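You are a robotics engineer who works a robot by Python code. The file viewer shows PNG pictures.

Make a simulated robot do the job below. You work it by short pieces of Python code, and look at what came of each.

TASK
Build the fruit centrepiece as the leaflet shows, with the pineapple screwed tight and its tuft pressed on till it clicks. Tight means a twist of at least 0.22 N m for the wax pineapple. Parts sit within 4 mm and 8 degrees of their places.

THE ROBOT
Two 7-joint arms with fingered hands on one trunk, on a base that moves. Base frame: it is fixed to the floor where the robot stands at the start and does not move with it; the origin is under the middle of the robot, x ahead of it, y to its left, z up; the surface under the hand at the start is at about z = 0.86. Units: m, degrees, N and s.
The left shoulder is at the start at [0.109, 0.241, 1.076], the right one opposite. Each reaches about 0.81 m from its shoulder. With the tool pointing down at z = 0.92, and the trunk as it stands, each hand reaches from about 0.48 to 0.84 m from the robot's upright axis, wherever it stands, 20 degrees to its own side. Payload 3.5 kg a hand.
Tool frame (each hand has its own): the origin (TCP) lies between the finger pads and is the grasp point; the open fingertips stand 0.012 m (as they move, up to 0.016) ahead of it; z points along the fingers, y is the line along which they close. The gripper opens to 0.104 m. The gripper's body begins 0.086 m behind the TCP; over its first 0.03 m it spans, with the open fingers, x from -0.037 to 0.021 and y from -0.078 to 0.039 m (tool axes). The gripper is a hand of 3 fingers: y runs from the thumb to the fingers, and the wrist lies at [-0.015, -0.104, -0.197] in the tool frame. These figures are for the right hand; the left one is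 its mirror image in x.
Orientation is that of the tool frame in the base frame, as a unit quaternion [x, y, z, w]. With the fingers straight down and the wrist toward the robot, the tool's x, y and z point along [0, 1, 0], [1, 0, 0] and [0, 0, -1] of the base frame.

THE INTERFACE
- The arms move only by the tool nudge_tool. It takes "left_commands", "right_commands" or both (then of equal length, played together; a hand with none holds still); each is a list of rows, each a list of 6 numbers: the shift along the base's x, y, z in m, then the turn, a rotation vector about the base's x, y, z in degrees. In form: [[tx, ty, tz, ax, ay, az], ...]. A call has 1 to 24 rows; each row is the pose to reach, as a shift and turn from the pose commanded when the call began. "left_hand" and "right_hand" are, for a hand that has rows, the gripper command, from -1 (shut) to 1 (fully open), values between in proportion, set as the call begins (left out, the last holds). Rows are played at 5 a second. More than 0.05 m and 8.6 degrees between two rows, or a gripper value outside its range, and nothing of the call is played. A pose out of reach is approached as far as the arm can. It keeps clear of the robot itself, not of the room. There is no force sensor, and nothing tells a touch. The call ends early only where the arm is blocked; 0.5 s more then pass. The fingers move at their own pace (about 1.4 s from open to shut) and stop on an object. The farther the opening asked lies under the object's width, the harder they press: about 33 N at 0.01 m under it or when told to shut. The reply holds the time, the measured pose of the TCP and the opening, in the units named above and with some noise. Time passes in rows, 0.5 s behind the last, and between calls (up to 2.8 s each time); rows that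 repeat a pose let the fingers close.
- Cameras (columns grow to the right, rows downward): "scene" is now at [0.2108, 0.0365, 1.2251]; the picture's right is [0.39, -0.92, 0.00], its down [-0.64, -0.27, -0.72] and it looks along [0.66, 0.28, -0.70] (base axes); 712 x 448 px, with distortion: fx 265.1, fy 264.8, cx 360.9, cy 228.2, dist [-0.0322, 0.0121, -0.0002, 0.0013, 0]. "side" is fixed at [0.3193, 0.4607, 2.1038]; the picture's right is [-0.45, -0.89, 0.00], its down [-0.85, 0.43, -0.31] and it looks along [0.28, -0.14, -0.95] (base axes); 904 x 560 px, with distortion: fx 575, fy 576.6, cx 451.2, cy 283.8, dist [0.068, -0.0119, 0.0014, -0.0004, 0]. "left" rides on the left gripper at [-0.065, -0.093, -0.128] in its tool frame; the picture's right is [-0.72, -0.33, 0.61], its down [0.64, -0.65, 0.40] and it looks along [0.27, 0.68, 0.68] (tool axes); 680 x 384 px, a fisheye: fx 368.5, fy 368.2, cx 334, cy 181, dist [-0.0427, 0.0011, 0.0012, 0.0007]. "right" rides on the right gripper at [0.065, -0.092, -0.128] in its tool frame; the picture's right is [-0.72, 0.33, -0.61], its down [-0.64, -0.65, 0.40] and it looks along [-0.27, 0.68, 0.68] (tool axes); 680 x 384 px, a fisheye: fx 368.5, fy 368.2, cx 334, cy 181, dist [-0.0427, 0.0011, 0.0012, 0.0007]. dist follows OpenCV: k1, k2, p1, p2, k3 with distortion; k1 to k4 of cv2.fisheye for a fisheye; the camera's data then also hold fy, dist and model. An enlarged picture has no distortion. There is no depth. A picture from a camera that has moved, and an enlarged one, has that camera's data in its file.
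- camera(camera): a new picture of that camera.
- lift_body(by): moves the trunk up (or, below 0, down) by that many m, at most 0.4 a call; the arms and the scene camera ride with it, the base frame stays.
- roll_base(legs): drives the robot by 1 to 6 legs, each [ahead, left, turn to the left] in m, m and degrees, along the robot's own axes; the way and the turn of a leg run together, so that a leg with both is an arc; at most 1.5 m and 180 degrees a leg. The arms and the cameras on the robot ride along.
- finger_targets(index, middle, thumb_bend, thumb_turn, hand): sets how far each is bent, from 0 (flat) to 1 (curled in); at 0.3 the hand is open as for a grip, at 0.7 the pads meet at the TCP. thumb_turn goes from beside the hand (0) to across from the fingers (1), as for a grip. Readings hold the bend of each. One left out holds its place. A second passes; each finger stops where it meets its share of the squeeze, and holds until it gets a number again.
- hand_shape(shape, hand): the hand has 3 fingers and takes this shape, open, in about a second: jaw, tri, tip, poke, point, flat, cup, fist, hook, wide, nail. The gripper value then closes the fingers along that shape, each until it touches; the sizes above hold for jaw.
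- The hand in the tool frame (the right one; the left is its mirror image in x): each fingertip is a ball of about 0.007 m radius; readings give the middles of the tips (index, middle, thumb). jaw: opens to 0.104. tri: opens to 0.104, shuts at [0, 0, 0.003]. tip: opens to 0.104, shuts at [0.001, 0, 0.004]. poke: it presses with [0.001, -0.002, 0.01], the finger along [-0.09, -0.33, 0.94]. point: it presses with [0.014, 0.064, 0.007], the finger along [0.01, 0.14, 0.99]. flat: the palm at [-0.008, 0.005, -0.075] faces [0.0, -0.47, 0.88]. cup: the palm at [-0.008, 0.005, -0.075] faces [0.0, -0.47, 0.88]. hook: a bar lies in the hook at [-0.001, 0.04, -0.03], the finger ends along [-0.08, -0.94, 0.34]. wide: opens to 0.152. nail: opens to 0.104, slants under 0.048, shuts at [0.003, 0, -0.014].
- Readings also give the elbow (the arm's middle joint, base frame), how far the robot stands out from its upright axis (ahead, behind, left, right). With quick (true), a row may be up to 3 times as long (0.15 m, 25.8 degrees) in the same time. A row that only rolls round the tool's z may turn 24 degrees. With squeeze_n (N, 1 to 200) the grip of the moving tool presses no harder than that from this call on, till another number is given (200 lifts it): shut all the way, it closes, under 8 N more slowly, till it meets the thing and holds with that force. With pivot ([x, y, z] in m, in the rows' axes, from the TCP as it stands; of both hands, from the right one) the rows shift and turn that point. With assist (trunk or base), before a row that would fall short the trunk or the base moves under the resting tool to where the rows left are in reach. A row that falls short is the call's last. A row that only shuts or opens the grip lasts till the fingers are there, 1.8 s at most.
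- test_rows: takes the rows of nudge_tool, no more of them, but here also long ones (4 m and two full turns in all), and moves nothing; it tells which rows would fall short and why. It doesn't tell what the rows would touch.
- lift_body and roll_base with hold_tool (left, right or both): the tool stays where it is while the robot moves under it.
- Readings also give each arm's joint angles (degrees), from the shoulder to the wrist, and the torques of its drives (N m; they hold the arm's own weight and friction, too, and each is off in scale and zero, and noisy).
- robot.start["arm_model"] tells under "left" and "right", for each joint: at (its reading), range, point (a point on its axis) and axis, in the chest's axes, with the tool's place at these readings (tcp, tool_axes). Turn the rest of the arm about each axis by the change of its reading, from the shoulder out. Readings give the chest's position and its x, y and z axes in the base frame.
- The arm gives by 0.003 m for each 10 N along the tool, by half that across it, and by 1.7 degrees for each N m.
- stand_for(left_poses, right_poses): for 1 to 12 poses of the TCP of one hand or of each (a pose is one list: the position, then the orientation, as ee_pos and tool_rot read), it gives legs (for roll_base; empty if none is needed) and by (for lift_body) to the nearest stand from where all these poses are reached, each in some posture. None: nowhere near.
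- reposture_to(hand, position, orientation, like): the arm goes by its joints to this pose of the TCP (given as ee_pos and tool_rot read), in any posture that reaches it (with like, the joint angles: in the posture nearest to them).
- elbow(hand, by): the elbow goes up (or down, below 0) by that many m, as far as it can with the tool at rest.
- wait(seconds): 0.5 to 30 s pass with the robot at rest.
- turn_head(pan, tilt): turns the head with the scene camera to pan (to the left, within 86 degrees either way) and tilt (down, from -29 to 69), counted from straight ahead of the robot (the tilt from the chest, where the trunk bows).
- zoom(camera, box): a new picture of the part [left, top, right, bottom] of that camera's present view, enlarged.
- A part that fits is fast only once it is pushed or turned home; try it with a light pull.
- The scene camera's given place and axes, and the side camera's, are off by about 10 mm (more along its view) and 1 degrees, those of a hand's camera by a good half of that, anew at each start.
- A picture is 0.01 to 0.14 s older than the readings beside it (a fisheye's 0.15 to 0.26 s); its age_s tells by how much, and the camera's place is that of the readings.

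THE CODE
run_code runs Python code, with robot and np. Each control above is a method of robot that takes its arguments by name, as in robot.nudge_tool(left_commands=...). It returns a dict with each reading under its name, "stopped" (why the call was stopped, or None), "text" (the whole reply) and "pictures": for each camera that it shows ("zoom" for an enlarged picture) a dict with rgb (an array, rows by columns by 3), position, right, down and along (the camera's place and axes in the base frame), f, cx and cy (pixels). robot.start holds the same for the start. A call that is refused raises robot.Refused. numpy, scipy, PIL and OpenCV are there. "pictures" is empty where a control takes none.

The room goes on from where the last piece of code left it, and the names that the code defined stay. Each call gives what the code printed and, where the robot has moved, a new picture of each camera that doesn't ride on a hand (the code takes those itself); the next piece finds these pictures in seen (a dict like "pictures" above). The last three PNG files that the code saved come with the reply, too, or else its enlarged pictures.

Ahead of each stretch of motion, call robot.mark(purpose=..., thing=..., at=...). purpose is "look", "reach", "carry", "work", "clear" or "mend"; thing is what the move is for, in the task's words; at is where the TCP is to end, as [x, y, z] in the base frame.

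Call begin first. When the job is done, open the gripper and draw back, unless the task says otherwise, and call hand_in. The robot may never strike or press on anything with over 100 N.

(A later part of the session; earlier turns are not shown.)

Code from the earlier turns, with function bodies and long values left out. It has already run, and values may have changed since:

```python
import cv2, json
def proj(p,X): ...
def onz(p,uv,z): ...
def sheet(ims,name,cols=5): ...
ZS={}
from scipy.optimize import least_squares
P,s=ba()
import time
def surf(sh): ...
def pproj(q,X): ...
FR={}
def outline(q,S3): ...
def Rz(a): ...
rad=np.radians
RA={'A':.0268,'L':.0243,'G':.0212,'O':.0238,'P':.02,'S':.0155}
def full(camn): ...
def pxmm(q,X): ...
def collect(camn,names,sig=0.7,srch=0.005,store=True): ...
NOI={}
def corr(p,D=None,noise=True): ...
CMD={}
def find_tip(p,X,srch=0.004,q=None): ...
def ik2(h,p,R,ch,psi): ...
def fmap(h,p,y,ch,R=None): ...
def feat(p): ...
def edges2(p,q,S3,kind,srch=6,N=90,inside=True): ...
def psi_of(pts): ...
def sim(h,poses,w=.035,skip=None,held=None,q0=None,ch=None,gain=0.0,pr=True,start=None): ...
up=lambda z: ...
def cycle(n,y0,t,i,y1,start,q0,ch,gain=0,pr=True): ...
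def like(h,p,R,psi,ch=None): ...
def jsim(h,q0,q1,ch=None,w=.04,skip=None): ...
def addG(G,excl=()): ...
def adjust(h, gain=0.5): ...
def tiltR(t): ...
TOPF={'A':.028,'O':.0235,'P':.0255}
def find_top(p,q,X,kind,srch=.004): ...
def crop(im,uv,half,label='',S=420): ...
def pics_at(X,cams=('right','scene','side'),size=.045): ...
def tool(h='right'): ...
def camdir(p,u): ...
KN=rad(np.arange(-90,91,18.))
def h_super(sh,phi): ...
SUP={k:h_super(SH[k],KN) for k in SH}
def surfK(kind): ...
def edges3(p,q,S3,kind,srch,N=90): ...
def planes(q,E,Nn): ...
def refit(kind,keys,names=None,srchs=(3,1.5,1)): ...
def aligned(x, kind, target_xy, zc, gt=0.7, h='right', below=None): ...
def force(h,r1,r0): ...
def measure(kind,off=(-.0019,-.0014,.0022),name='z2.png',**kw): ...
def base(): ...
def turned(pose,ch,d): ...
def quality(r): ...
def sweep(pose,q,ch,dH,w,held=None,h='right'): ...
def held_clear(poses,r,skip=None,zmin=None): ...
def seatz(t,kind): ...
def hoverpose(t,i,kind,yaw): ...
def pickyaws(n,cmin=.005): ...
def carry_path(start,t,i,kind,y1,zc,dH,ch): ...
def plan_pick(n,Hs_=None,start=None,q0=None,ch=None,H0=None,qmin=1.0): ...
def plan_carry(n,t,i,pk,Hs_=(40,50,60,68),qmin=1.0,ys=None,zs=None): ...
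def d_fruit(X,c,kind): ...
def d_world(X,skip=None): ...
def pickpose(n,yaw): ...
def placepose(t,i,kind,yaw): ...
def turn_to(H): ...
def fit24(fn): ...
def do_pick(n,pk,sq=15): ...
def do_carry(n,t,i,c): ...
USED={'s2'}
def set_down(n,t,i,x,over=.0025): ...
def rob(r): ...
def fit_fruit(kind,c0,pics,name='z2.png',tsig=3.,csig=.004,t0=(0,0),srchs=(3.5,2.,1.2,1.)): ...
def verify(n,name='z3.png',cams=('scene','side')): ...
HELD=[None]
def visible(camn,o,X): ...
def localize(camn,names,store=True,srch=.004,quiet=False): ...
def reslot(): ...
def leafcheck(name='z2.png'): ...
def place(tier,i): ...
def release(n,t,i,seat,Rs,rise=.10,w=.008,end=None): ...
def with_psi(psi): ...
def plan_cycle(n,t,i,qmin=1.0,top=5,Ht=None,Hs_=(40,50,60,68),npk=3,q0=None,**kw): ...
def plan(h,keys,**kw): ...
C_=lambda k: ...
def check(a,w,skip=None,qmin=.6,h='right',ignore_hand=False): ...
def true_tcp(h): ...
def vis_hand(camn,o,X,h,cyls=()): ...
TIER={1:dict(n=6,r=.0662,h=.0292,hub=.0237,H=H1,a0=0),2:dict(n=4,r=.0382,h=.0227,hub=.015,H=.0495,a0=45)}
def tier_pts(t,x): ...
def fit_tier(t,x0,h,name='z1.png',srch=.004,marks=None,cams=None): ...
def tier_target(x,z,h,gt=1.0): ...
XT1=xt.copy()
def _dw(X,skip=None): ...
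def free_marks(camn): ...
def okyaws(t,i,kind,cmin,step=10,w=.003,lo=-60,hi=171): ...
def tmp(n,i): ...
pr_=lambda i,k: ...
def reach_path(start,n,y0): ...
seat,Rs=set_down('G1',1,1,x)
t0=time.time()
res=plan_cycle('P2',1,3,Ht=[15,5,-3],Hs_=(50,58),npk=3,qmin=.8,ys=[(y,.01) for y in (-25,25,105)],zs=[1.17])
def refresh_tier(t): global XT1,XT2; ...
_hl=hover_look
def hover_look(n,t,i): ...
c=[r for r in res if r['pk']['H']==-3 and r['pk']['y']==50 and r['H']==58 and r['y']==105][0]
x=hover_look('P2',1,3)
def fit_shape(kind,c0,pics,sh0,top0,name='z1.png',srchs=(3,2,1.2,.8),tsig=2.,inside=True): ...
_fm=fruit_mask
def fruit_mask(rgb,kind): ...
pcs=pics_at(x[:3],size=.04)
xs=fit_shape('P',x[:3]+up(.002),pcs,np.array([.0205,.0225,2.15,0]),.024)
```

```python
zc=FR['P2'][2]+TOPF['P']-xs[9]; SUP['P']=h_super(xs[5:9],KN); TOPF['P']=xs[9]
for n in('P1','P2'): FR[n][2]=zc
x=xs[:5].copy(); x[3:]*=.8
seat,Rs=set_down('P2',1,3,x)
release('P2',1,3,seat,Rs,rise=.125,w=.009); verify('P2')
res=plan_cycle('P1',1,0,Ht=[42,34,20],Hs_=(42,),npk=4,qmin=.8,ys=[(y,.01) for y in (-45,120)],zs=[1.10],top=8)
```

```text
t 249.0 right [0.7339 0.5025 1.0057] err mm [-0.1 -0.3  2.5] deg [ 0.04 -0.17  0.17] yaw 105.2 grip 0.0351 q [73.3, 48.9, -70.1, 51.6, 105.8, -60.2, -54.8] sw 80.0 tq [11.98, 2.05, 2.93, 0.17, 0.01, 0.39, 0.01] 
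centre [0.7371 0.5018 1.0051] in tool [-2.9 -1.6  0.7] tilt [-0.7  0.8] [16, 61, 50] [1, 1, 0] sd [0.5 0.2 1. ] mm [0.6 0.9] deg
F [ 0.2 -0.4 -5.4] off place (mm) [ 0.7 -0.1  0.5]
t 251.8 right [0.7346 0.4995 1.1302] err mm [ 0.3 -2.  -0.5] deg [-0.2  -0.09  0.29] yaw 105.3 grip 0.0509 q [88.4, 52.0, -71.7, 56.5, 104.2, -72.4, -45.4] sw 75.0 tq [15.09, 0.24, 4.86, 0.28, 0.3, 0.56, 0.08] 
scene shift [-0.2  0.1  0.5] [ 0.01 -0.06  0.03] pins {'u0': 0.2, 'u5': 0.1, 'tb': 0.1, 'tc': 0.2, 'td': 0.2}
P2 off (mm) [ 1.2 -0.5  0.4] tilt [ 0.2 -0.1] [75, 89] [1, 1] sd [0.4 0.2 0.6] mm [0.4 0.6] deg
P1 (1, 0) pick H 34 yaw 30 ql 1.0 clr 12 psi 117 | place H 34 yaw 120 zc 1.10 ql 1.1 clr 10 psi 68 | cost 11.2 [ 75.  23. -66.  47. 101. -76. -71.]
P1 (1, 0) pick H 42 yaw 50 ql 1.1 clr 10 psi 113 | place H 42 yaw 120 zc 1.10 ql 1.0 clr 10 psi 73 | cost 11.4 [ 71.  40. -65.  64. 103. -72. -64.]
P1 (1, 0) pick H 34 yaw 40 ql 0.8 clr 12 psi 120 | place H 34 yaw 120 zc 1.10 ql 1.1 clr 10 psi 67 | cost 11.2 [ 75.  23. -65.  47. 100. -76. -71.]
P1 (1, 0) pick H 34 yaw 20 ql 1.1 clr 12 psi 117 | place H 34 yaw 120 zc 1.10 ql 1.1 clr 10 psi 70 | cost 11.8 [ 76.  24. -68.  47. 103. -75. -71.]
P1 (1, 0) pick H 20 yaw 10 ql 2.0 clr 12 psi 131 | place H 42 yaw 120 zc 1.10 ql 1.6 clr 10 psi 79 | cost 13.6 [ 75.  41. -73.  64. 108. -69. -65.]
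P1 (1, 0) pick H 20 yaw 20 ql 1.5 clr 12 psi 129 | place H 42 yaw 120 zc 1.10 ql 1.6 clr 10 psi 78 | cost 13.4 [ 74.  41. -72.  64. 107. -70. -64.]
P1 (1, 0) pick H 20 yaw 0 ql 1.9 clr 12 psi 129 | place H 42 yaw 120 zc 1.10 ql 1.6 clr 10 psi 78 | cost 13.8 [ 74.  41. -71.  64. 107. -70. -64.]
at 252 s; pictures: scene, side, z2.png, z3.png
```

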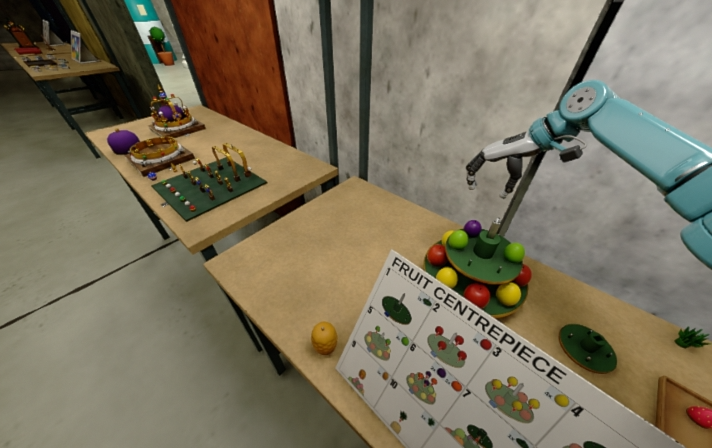

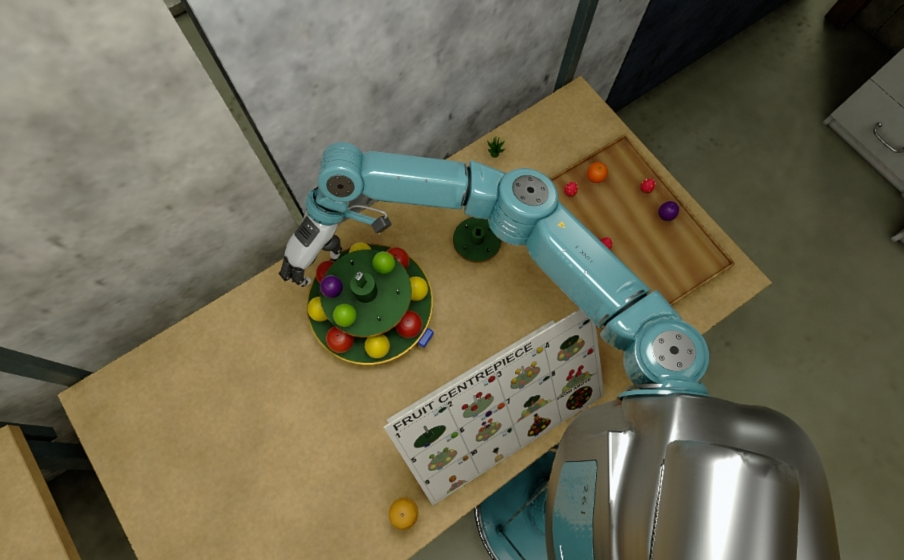

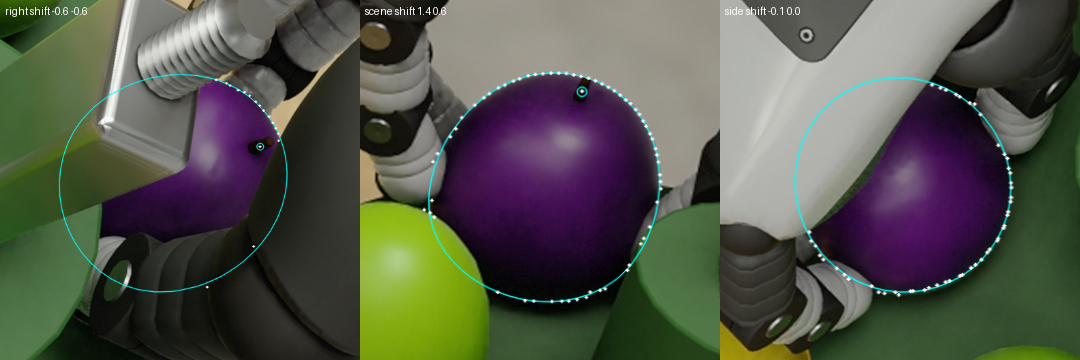

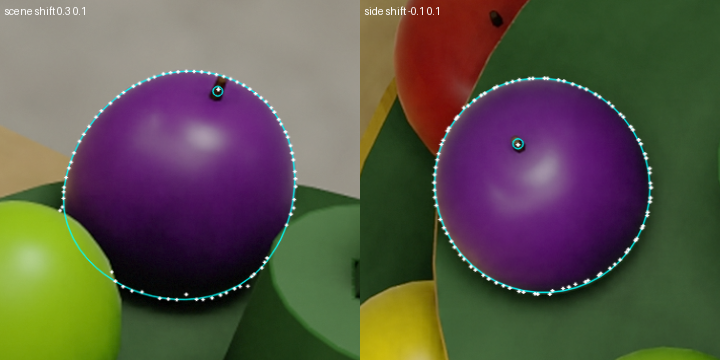

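```python
c=[r for r in res if r['pk']['H']==42][0]
do_pick('P1',c['pk']); do_carry('P1',1,0,c); x=hover_look('P1',1,0)
```

```text
turned to [0.0931, 0.2018, 41.4] t 253.3  
n 21 hand 0.010 leaf 0.178 arm 0.123 margin 13(j3) err 0.000 dq 9 psi 77..114 end 114 L 0.522 [ 109.  127. -134.   64.  141.  -53.  -97.]
t 257.9 right [ 0.6061 -0.2626  0.8895] err mm [ 0.1 -0.9  0. ] deg [0.15 0.07 0.12] yaw 50.1 grip 0.0608 q [114.0, 129.2, -131.6, 63.1, 133.0, -56.0, -93.1] sw 103.0 tq [-3.38, -5.37, 4.2, -0.25, 0.5, 0.12, 0.08] 
grip 0.0362 [[0.0062, 0.0236, 0.0043], [-0.0107, 0.0229, 0.0039], [-0.0005, -0.0281, 0.0027]]
n 23 hand 0.016 leaf 0.133 arm 0.085 margin 12(j2) err 0.000 dq 10 psi 79..107 end 80 L 0.521 [ 79.  42. -76.  64. 111. -71. -63.]
t 264.5 right [0.6704 0.3852 1.0404] err mm [ 1.9 -2.4  1.2] deg [0.08 0.14 0.13] yaw 120.1 grip 0.0356 q [81.4, 42.3, -79.0, 64.7, 113.3, -69.6, -63.4] sw 82.0 tq [15.85, 1.31, 5.37, 0.58, 0.39, 0.56, 0.13] 
tier moved [-0.1   0.01] turn -0.27 ['u2', 'u5']
right no pins
scene shift [-0.3 -0.   0.1] [-0.01 -0.03  0.03] pins {'u5': 0.1, 'tb': 0.0, 'tc': 0.1, 'td': 0.2}
centre [0.6701 0.3846 1.0378] in tool [ 0.6 -0.4  2.6] tilt [ 1.1 -1.4] [48, 78, 43] [1, 1, 0] sd [0.3 0.2 0.5] mm [0.4 0.5] deg
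hole - pin (mm) [-0.6 -1.6 12.9]
at 265 s; pictures: scene, side, z1.png
```

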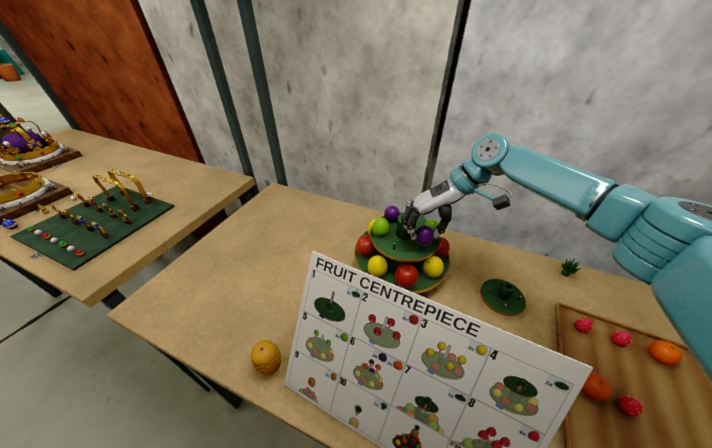

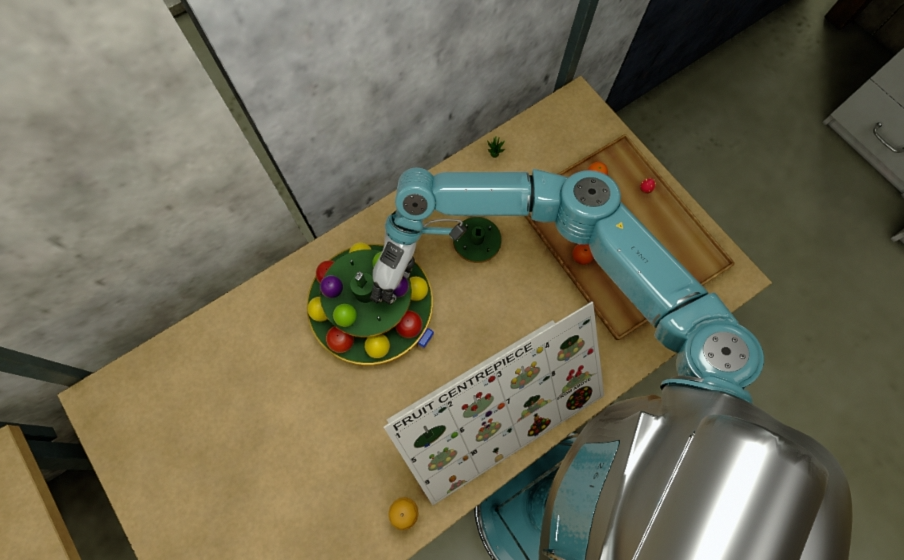

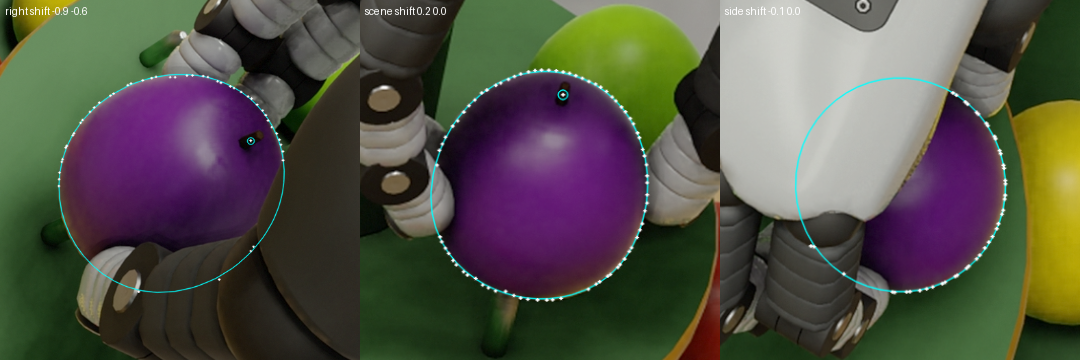

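```python
seat,Rs=set_down('P1',1,0,x)
release('P1',1,0,seat,Rs,rise=.10,w=.009); verify('P1')
y5=okyaws(1,5,'O',.0035,3,lo=90,hi=150); y2=okyaws(1,2,'O',.0035,3,lo=-45,hi=100); print([(y,round(c*1000,1)) for y,c in y5]); print([(y,round(c*1000,1)) for y,c in y2])
res=plan_cycle('O2',1,5,Ht=[base()[2],25],Hs_=(46,),npk=4,qmin=.8,ys=[max(y5,key=lambda v:v[1])],zs=[1.11],top=6)
```

```text
t 266.5 right [0.6706 0.3883 1.0067] err mm [ 1.1 -1.2  2.9] deg [ 0.29 -0.06  0.02] yaw 120.0 grip 0.0358 q [77.8, 39.6, -78.3, 59.8, 113.1, -68.6, -67.0] sw 82.0 tq [13.34, 0.6, 3.08, -0.13, -0.04, 0.45, 0.07] 
centre [0.6704 0.3875 1.0061] in tool [ 0.5 -0.6  0.6] tilt [-0.2  0.2] [58, 77, 43] [1, 1, 0] sd [0.4 0.2 0.8] mm [0.5 0.5] deg
F [ 1.7  2.  -6.1] off place (mm) [-0.7  0.9  1.3]
t 269.1 right [0.6739 0.3883 1.1062] err mm [ 3.7 -0.1 -0.1] deg [0.26 0.05 0.02] yaw 120.0 grip 0.0519 q [87.4, 41.3, -76.6, 62.9, 113.7, -77.2, -59.6] sw 79.0 tq [16.2, 0.2, 5.1, 0.15, 0.49, 0.35, 0.03] 
scene shift [-0.1  0.2  0.4] [-0.01 -0.03 -0.  ] pins {'u5': 0.1, 'tb': 0.1, 'tc': 0.2, 'td': 0.2}
P1 off (mm) [-0.3  0.8  0.8] tilt [-0.3  0.3] [88, 85] [1, 1] sd [0.3 0.2 0.6] mm [0.4 0.5] deg
[(99, np.float64(4.2)), (102, np.float64(5.9)), (105, np.float64(6.2)), (108, np.float64(5.2)), (111, np.float64(4.5)), (114, np.float64(3.8)), (132, np.float64(3.5)), (135, np.float64(4.1)), (138, np.float64(4.8)), (141, np.float64(5.6)), (144, np.float64(6.6)), (147, np.float64(7.6))]
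[(-45, np.float64(4.0)), (-42, np.float64(4.7)), (-39, np.float64(5.6)), (-36, np.float64(6.5)), (-33, np.float64(7.6)), (-30, np.float64(6.6)), (-27, np.float64(5.0)), (33, np.float64(4.6)), (36, np.float64(6.2)), (39, np.float64(7.8)), (42, np.float64(7.1)), (45, np.float64(6.0)), (48, np.float64(5.1)), (51, np.float64(4.3)), (54, np.float64(3.7)), (75, np.float64(3.9)), (78, np.float64(4.6)), (81, np.float64(5.5)), (84, np.float64(6.1)), (87, np.float64(4.5))]
O2 (1, 5) pick H 25 yaw 50 ql 1.6 clr 6 psi 120 | place H 46 yaw 147 zc 1.11 ql 1.1 clr 8 psi 81 | cost 12.2 [ 79.  30. -78.  46. 115. -83. -89.]
O2 (1, 5) pick H 25 yaw 40 ql 1.8 clr 10 psi 120 | place H 46 yaw 147 zc 1.11 ql 1.1 clr 8 psi 82 | cost 12.6 [ 80.  30. -79.  46. 116. -83. -90.]
O2 (1, 5) pick H 25 yaw 30 ql 1.6 clr 11 psi 119 | place H 46 yaw 147 zc 1.11 ql 1.1 clr 8 psi 82 | cost 13.0 [ 80.  30. -79.  46. 116. -83. -90.]
at 269 s; pictures: scene, side, z2.png, z3.png
```

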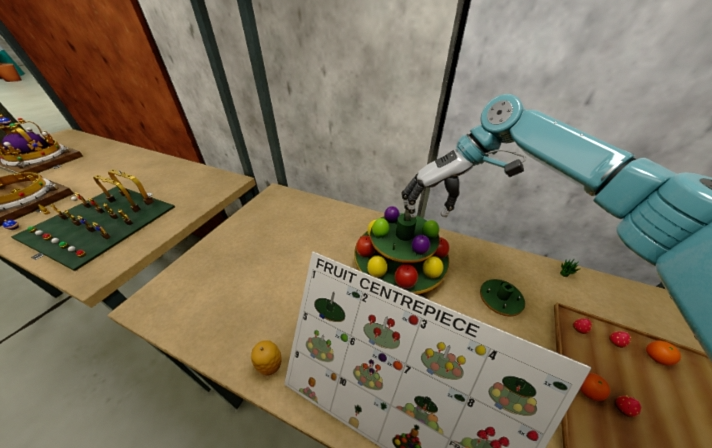

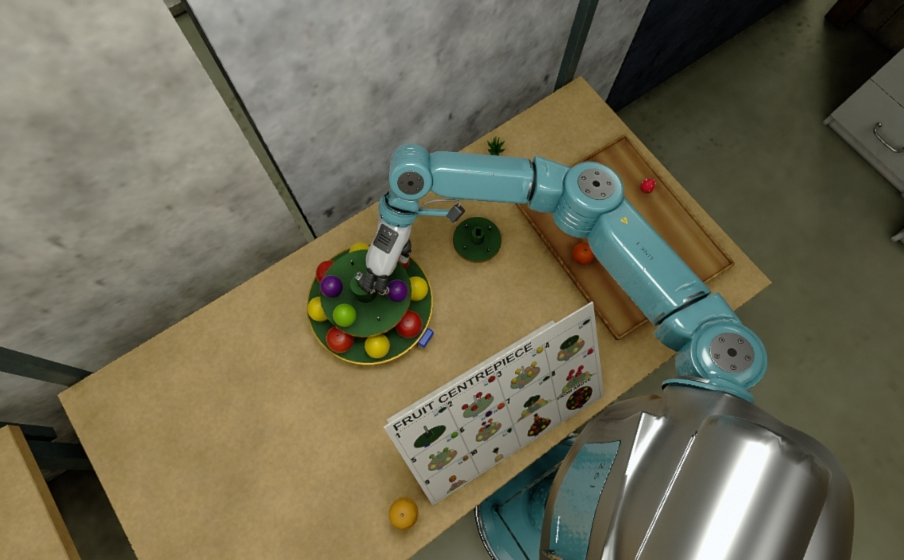

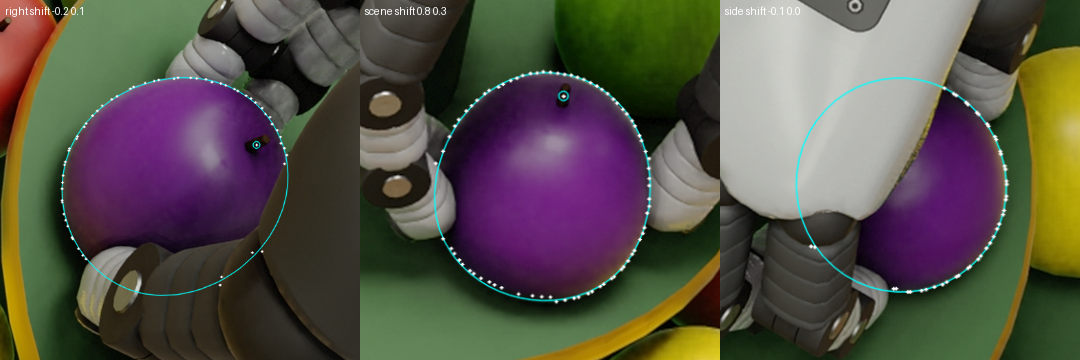

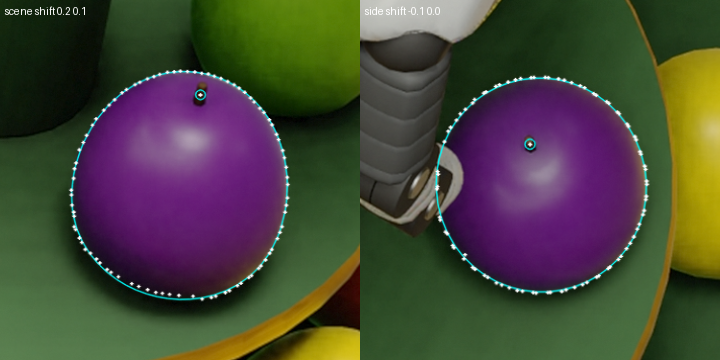

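```python
res=plan_cycle('O2',1,5,Ht=[base()[2]],Hs_=(),npk=6,qmin=.7,ys=[(104,.006)],zs=[1.11],top=6)
res2=plan_cycle('O1',1,5,Ht=[base()[2]],Hs_=(),npk=6,qmin=.7,ys=[(104,.006)],zs=[1.11],top=6)
res3=plan_cycle('O1',1,2,Ht=[base()[2]],Hs_=(),npk=6,qmin=.7,ys=[(39,.008),(84,.006)],zs=[1.11,1.14],top=6)
```

```text
O2 (1, 5) pick H 41 yaw 50 ql 1.6 clr 6 psi 132 | place H 41 yaw 104 zc 1.11 ql 1.2 clr 6 psi 70 | cost 7.8 [ 68.  36. -64.  73.  88. -62. -35.]
O2 (1, 5) pick H 41 yaw 40 ql 0.9 clr 10 psi 122 | place H 41 yaw 104 zc 1.11 ql 0.9 clr 6 psi 69 | cost 7.8 [ 68.  36. -63.  73.  88. -63. -35.]
O1 (1, 2) pick H 41 yaw -50 ql 2.0 clr 9 psi 129 | place H 41 yaw 39 zc 1.11 ql 2.0 clr 8 psi 87 | cost 10.4 [ 81.  31. -86.  59.  60. -52.  39.]
O1 (1, 2) pick H 41 yaw -40 ql 1.3 clr 5 psi 130 | place H 41 yaw 39 zc 1.11 ql 2.0 clr 8 psi 87 | cost 10.2 [ 81.  31. -85.  59.  59. -52.  39.]
O1 (1, 2) pick H 41 yaw -60 ql 2.0 clr 11 psi 127 | place H 41 yaw 39 zc 1.11 ql 2.0 clr 8 psi 87 | cost 10.6 [ 82.  31. -86.  59.  60. -52.  39.]
at 269 s; pictures: none, as the robot has not moved
```

```python
c=res[0]; a=reach_path(CMD['right'],'O2',c['pk']['y']); sim('right',a[:-5],.033)
do_pick('O2',c['pk']); do_carry('O2',1,5,c); x=hover_look('O2',1,5)
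```

```text
n 13 hand 0.040 leaf 0.076 arm 0.107 margin 19(j4) err 0.000 dq 11 psi 81..123 end 123 L 0.332 [  68.  122. -105.  122.   98.  -15.  -23.]
n 18 hand 0.006 leaf 0.076 arm 0.107 margin 19(j4) err 0.000 dq 11 psi 81..132 end 132 L 0.376 [  78.  111. -127.  111.  103.   -3.  -32.]
t 273.1 right [ 0.6027 -0.0333  0.8895] err mm [ 0.6 -1.   1.5] deg [-0.01 -0.36 -0.13] yaw 49.9 grip 0.0637 q [79.3, 112.3, -127.7, 111.3, 101.2, -4.2, -31.3] sw 127.0 tq [0.14, 2.78, 3.63, 0.21, -0.14, 0.78, 0.11] 
grip 0.0407 [[0.0066, 0.0269, 0.0043], [-0.0111, 0.027, 0.0035], [0.0, -0.0286, 0.0023]]
n 21 hand 0.017 leaf 0.067 arm 0.067 margin 15(j4) err 0.000 dq 10 psi 72..130 end 73 L 0.496 [ 74.  38. -68.  75.  92. -63. -33.]
t 279.3 right [0.6369 0.4457 1.0388] err mm [1.8 0.1 1.1] deg [-0.11 -0.01 -0.11] yaw 103.9 grip 0.0399 q [76.4, 38.0, -71.7, 74.3, 94.1, -61.3, -33.3] sw 76.0 tq [15.75, 1.1, 5.57, 1.23, 0.18, 0.8, 0.14] 
tier moved [-0.04 -0.01] turn -0.12 ['u2']
right no pins
scene shift [-0.3  0.   0.1] [-0.01 -0.03 -0.01] pins {'tb': 0.1, 'tc': 0.1, 'td': 0.3}
centre [0.6385 0.4458 1.0367] in tool [-1.6 -0.3  2.1] tilt [-0.3  1.3] [51, 61, 35] [1, 1, 0] sd [0.3 0.2 0.5] mm [0.6 0.6] deg
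hole - pin (mm) [ 0.4  1.9 12.8]
at 279 s; pictures: scene, side, z1.png
```

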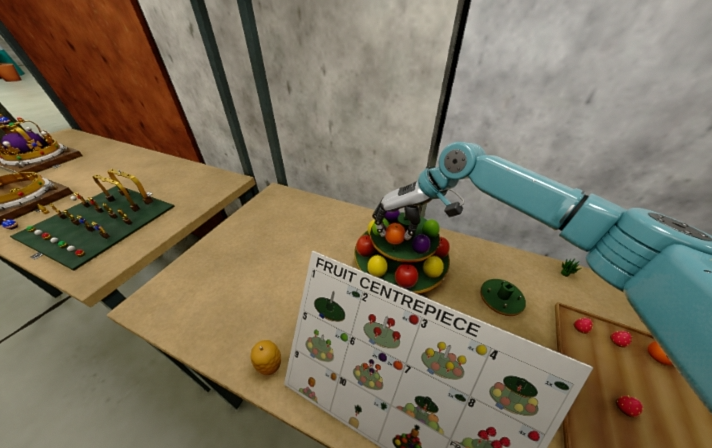

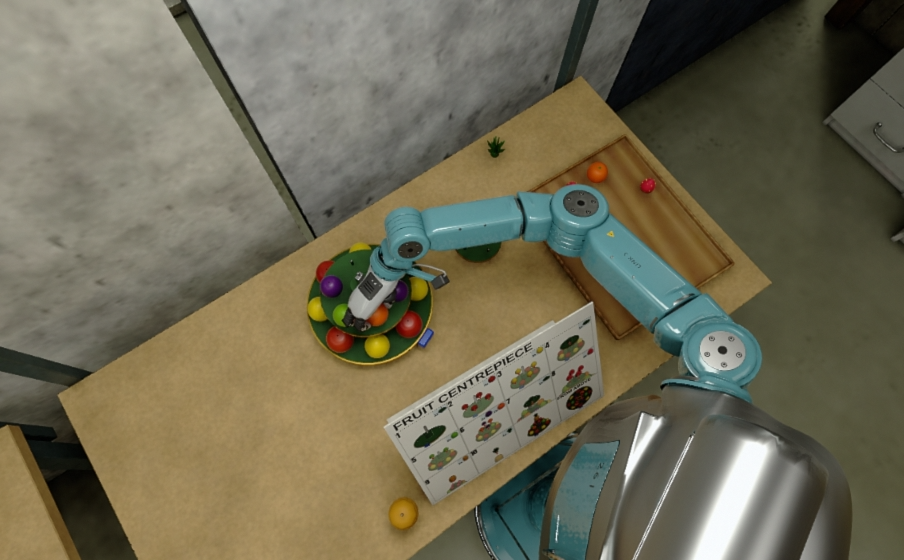

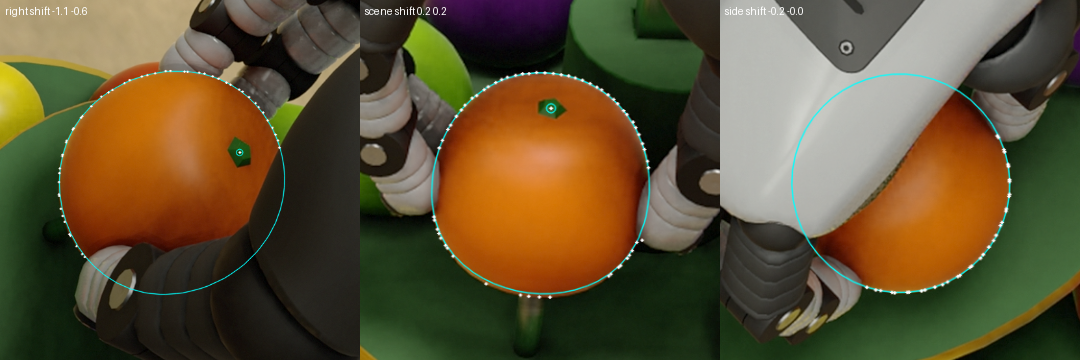

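```python
seat,Rs=set_down('O2',1,5,x)
print(seat)
import inspect
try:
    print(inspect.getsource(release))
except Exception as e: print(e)
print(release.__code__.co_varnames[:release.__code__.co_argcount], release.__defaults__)
```

```text
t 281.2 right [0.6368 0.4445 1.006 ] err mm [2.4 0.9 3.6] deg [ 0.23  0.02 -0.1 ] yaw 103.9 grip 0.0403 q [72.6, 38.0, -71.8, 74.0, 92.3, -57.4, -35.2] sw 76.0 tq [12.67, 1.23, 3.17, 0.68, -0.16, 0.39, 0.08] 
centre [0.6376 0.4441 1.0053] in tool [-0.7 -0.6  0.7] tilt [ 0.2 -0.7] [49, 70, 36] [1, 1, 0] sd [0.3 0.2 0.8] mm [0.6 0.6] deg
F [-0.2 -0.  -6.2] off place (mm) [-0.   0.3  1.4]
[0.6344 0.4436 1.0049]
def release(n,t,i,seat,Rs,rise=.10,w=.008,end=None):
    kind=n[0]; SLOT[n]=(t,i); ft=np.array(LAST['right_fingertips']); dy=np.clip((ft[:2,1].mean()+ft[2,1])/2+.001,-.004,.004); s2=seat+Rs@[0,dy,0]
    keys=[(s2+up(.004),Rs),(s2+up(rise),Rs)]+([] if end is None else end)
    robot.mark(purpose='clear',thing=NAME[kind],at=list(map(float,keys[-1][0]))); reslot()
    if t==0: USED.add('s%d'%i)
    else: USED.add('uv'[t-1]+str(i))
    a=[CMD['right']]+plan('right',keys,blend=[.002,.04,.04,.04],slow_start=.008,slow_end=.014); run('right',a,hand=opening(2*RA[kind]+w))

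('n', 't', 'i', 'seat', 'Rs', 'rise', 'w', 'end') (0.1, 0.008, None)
at 281 s; pictures: scene, side, z2.png
```

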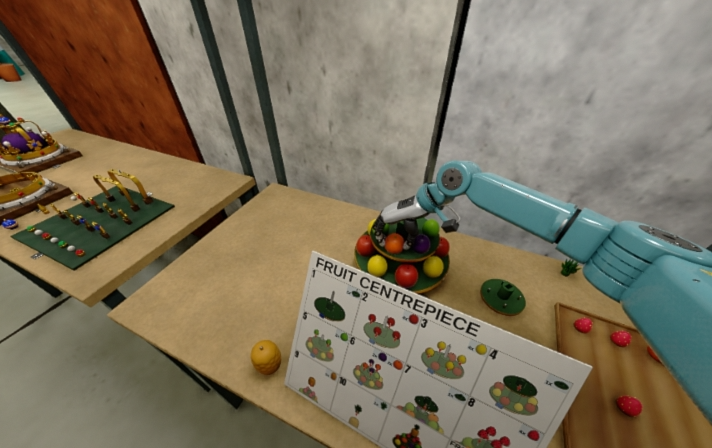

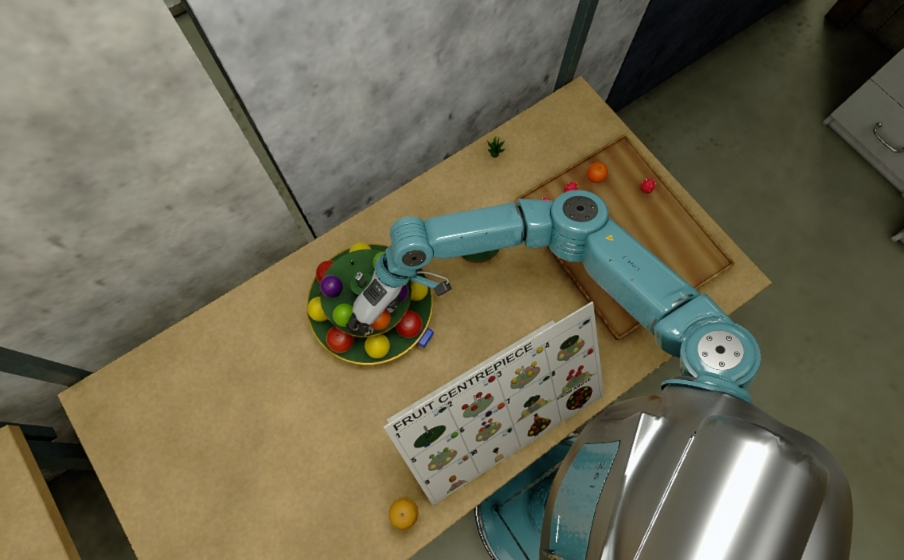

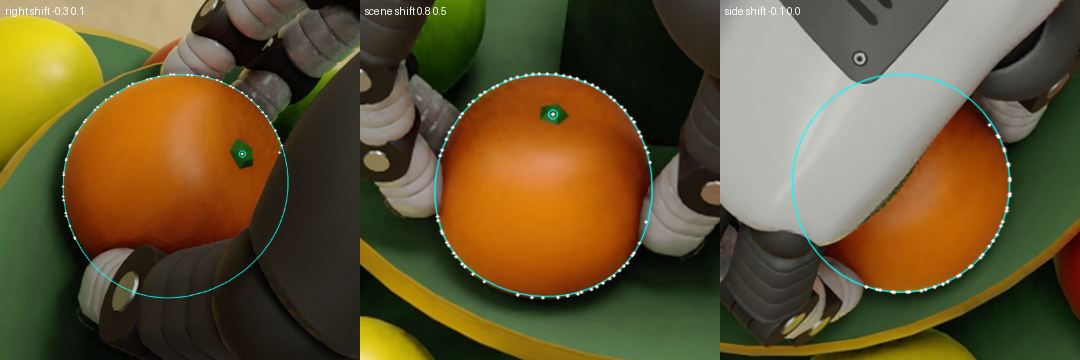

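```python
release('O2',1,5,seat,Rs,rise=.105,w=.0065); verify('O2')
```

```text
t 283.8 right [0.6367 0.4437 1.1115] err mm [2.3 0.1 1.6] deg [0.11 0.   0.01] yaw 104.0 grip 0.0538 q [82.7, 39.2, -69.2, 77.2, 95.1, -67.9, -29.2] sw 73.0 tq [15.94, -0.06, 5.55, 0.39, 0.25, 0.69, 0.11] 
scene shift [-0.2  0.1  0.1] [-0.01 -0.03  0.  ] pins {'tb': 0.1, 'tc': 0.2, 'td': 0.1}
O2 off (mm) [ 0.8 -0.1  0.7] tilt [ 0.  -0.1] [77, 90] [1, 1] sd [0.3 0.2 0.6] mm [0.4 0.5] deg
at 284 s; pictures: scene, side, z3.png
```

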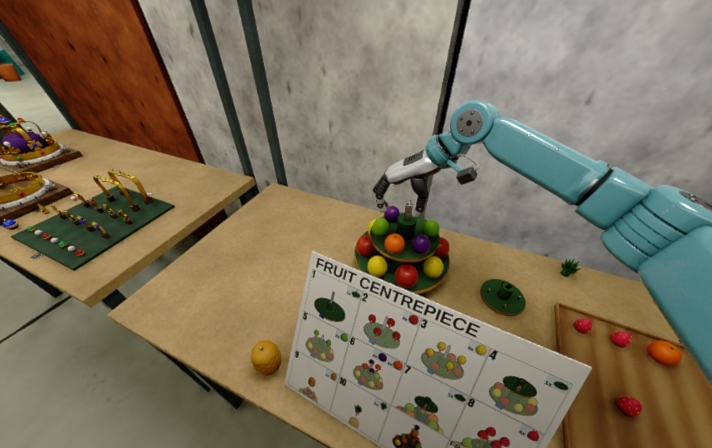

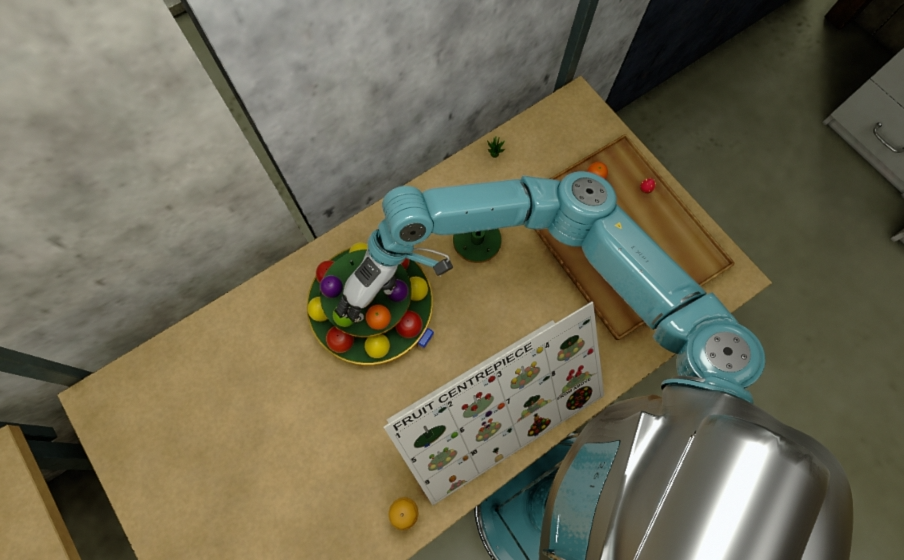

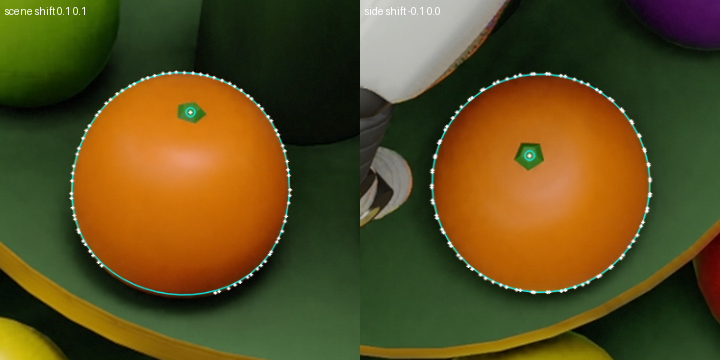

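```python
res=plan_cycle('O1',1,2,Ht=[base()[2]],Hs_=(),npk=6,qmin=.7,ys=[(39,.008)],zs=[1.11,1.14])
print(okyaws(1,2,'O',.003))
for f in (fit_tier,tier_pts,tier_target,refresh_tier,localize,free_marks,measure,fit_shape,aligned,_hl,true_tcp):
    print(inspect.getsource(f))
print(TIER)
```

```text
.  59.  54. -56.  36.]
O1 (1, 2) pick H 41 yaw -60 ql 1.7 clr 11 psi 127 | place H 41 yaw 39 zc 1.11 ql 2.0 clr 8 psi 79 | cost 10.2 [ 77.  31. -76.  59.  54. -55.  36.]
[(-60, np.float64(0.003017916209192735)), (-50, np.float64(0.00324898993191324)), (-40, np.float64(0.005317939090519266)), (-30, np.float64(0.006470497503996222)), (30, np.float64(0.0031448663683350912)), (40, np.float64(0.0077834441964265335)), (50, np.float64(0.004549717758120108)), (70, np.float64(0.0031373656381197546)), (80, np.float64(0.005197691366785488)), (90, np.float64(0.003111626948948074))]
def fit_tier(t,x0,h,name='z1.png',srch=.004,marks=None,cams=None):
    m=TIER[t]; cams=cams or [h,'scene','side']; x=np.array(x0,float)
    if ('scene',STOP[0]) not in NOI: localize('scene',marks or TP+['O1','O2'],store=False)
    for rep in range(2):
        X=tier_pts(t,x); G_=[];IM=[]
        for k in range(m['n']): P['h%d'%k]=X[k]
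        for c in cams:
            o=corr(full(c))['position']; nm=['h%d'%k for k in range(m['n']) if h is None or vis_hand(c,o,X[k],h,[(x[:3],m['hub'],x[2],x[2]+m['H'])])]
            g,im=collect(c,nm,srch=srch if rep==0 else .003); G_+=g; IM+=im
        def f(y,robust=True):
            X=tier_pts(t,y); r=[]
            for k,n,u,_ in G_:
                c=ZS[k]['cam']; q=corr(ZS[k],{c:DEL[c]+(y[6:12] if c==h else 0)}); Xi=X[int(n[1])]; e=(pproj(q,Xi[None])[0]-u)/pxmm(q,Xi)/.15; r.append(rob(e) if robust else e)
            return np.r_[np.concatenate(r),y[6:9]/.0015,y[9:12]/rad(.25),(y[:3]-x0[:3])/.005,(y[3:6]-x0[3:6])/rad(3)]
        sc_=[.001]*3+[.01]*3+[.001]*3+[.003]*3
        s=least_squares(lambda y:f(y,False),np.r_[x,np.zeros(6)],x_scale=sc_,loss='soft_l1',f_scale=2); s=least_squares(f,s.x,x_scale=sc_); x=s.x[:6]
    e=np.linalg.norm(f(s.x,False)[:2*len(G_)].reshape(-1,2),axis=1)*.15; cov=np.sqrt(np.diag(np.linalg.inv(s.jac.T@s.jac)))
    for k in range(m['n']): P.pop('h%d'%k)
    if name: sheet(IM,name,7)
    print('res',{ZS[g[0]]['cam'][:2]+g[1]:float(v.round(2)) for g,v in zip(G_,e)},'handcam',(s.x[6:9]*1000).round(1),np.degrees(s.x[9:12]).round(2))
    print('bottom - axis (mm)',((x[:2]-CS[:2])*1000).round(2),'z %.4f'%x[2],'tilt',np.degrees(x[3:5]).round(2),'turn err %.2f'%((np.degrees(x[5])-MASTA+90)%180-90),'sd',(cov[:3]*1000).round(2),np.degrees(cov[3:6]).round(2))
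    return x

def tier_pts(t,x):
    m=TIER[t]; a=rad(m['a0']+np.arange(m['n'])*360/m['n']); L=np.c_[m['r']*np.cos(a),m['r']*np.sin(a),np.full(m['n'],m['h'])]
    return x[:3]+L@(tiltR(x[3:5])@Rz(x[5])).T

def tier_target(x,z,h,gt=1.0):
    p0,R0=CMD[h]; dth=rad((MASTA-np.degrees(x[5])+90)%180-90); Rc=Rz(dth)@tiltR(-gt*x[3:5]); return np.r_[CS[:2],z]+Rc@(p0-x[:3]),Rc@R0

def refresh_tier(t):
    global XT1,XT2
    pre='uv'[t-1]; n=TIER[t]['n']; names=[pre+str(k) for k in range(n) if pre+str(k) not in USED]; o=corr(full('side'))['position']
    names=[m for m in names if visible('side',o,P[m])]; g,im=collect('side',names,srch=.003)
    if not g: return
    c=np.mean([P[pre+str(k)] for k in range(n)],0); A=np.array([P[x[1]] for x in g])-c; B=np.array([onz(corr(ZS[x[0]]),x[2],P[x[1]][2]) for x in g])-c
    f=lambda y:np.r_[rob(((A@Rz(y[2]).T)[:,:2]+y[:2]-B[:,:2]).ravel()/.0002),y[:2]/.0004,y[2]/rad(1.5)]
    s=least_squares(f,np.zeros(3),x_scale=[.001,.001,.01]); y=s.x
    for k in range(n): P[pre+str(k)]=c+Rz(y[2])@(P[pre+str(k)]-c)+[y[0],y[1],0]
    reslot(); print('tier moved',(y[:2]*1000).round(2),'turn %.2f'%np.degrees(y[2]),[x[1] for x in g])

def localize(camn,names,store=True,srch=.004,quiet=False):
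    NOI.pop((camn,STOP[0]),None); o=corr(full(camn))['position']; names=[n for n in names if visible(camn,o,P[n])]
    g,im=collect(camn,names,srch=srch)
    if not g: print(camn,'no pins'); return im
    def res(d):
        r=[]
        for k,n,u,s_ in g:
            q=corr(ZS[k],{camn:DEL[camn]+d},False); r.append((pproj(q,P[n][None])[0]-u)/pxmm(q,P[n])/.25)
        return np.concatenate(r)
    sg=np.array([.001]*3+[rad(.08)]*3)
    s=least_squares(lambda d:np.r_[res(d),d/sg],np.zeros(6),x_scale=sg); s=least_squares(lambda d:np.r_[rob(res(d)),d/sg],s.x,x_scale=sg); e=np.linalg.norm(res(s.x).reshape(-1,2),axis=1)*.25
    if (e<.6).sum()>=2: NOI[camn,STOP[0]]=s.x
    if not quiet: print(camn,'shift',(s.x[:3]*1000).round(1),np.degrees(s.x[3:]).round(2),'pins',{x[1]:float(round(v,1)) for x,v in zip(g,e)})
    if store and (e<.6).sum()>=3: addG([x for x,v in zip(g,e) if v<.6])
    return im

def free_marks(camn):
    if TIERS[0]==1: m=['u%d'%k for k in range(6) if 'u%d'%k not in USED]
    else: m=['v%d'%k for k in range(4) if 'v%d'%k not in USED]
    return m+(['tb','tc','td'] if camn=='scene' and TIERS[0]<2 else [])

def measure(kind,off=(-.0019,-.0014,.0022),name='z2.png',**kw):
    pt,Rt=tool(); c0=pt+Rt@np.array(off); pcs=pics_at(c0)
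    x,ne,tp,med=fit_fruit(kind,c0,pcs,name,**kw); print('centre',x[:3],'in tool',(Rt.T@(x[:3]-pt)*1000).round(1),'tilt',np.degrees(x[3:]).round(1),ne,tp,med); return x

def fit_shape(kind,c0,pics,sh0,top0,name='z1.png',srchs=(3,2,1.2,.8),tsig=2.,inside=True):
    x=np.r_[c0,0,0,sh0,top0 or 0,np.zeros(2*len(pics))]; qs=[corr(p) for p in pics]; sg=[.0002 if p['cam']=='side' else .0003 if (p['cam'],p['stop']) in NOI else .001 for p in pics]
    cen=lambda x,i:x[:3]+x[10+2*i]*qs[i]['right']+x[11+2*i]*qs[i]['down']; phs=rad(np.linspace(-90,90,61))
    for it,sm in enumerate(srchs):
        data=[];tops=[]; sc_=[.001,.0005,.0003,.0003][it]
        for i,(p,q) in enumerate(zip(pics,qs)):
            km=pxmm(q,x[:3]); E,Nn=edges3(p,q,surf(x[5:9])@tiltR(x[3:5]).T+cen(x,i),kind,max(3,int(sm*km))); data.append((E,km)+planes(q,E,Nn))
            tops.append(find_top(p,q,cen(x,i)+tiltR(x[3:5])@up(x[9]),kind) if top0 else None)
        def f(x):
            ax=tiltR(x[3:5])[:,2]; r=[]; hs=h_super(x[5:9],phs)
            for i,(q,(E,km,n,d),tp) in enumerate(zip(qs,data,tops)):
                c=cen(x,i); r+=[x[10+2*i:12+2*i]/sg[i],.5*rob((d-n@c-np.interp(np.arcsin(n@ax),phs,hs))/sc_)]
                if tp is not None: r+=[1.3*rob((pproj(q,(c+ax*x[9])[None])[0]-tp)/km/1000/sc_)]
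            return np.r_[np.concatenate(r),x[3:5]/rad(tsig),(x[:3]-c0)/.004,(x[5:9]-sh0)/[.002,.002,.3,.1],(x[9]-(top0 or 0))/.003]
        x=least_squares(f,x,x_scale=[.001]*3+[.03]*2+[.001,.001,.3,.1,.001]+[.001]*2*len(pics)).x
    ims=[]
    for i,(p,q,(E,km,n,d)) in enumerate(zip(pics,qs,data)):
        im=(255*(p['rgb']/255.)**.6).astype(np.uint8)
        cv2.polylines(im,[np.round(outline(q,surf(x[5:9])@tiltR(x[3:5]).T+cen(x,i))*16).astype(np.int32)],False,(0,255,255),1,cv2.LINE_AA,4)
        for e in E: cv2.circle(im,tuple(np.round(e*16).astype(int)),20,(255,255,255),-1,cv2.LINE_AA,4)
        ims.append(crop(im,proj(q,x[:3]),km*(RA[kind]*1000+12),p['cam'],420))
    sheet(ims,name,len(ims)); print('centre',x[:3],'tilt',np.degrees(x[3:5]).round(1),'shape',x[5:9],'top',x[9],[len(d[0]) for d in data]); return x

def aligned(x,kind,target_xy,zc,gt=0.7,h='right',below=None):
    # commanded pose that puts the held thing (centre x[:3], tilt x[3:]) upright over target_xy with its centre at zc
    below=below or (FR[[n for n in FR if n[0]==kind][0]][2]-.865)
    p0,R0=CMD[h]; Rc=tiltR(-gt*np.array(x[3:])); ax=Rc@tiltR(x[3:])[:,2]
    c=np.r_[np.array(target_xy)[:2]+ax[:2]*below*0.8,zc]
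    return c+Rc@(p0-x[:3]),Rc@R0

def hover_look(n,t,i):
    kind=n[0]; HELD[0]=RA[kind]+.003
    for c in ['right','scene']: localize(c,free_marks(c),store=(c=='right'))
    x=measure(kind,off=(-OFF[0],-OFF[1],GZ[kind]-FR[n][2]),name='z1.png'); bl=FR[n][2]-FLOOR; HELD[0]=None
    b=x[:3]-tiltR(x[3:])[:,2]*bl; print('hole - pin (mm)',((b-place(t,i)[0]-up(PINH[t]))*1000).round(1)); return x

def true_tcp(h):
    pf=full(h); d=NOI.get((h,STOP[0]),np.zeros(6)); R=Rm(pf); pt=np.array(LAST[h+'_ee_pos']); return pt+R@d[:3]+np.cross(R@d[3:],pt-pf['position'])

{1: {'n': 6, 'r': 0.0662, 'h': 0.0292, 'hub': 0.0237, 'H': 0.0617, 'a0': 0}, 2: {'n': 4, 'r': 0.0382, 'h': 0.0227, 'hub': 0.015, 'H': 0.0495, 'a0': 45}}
at 284 s; pictures: none, as the robot has not moved
```

```python
c=res[0]; do_pick('O1',c['pk']); do_carry('O1',1,2,c); x=hover_look('O1',1,2)
```

```text
n 27 hand 0.009 leaf 0.112 arm 0.095 margin 21(j4) err 0.000 dq 10 psi 75..129 end 129 L 0.479 [  59.   91. -101.   81.   49.  -49.  114.]
t 287.1 right [0.724  0.0369 1.0454] err mm [ 1.1 -1.3 -1. ] deg [ 0.25  0.01 -0.14] yaw 2.1 grip 0.0634 q [69.0, 102.6, -80.4, 120.4, 50.0, -58.5, 73.2] sw 100.0 tq [4.66, 4.18, 5.61, -0.28, -0.47, 0.38, 0.03] 
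t 290.0 right [ 0.7707 -0.1719  0.8872] err mm [ 2.4 -1.9 -0.8] deg [ 0.11  0.04 -0.12] yaw -50.1 grip 0.0634 q [61.3, 89.7, -103.9, 79.3, 49.2, -48.2, 113.4] sw 125.0 tq [4.73, 7.56, 3.45, -1.76, -0.49, 0.02, 0.13] 
grip 0.0404 [[0.0051, 0.0277, 0.0045], [-0.012, 0.0269, 0.0044], [0.0, -0.0292, 0.0027]]
n 23 hand 0.012 leaf 0.183 arm 0.084 margin 35(j4) err 0.000 dq 9 psi 79..127 end 80 L 0.529 [ 81.  32. -78.  61.  57. -58.  36.]
t 296.6 right [0.7733 0.4463 1.038 ] err mm [ 2.6 -1.2  0.3] deg [ 0.1  -0.05  0.33] yaw 39.3 grip 0.0402 q [79.5, 32.0, -74.8, 60.8, 55.9, -58.8, 34.8] sw 77.0 tq [17.2, 0.71, 4.85, 1.26, -0.38, 0.89, 0.11] 
right no pins
scene shift [-0.3  0.   0.1] [-0.01 -0.03 -0.  ] pins {'tb': 0.0, 'tc': 0.1, 'td': 0.2}
centre [0.7727 0.4447 1.0366] in tool [-0.8 -1.5  1.4] tilt [-0.4  0.9] [41, 19, 42] [1, 1, 0] sd [0.4 0.2 0.6] mm [0.5 0.8] deg
hole - pin (mm) [ 2.4  0.2 13. ]
at 297 s; pictures: scene, side, z1.png
```

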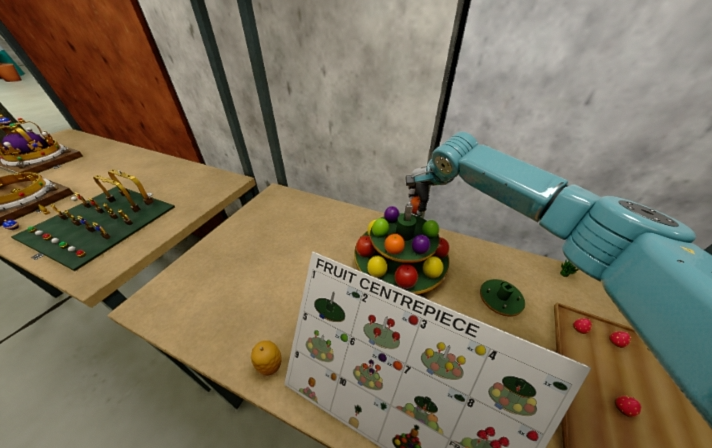

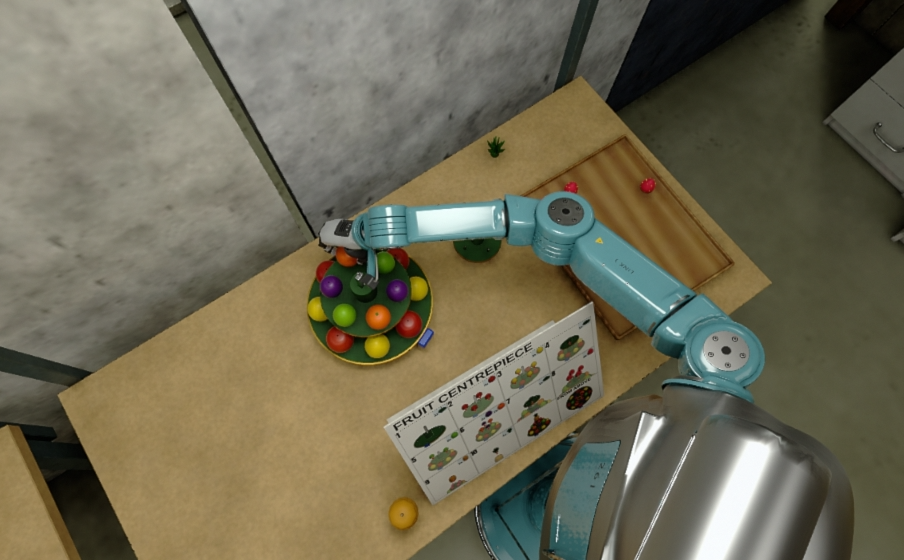

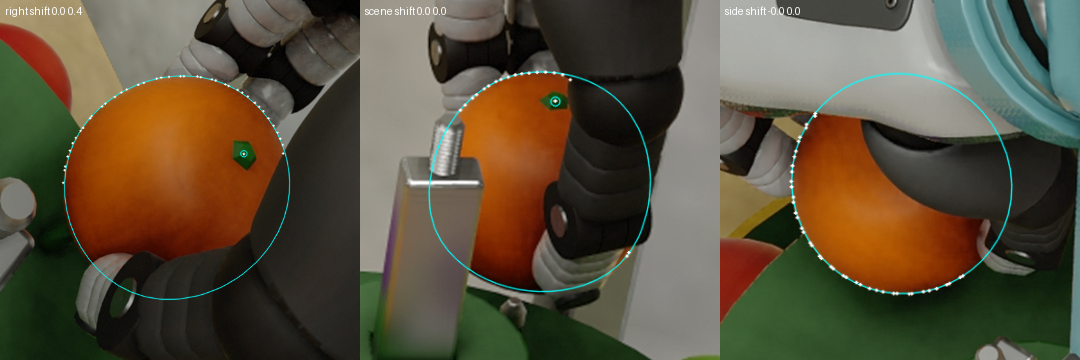

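```python
seat,Rs=set_down('O1',1,2,x)
```

```text
t 298.7 right [0.7689 0.4477 1.0044] err mm [0.8 0.4 2.2] deg [0.17 0.24 0.33] yaw 39.3 grip 0.0399 q [77.3, 31.7, -77.5, 60.0, 54.5, -54.3, 37.2] sw 79.0 tq [14.79, 0.55, 3.23, 0.44, -0.02, 0.34, 0.04] 
centre [0.77   0.4457 1.0041] in tool [-2.3 -0.4  0.3] tilt [0.8 1.5] [5, 6, 29] [0, 1, 0] sd [0.7 0.2 1.3] mm [1.6 1.7] deg
F [ 1.6  1.  -4.2] off place (mm) [-0.   1.3  0.4]
at 299 s; pictures: scene, side, z2.png
```

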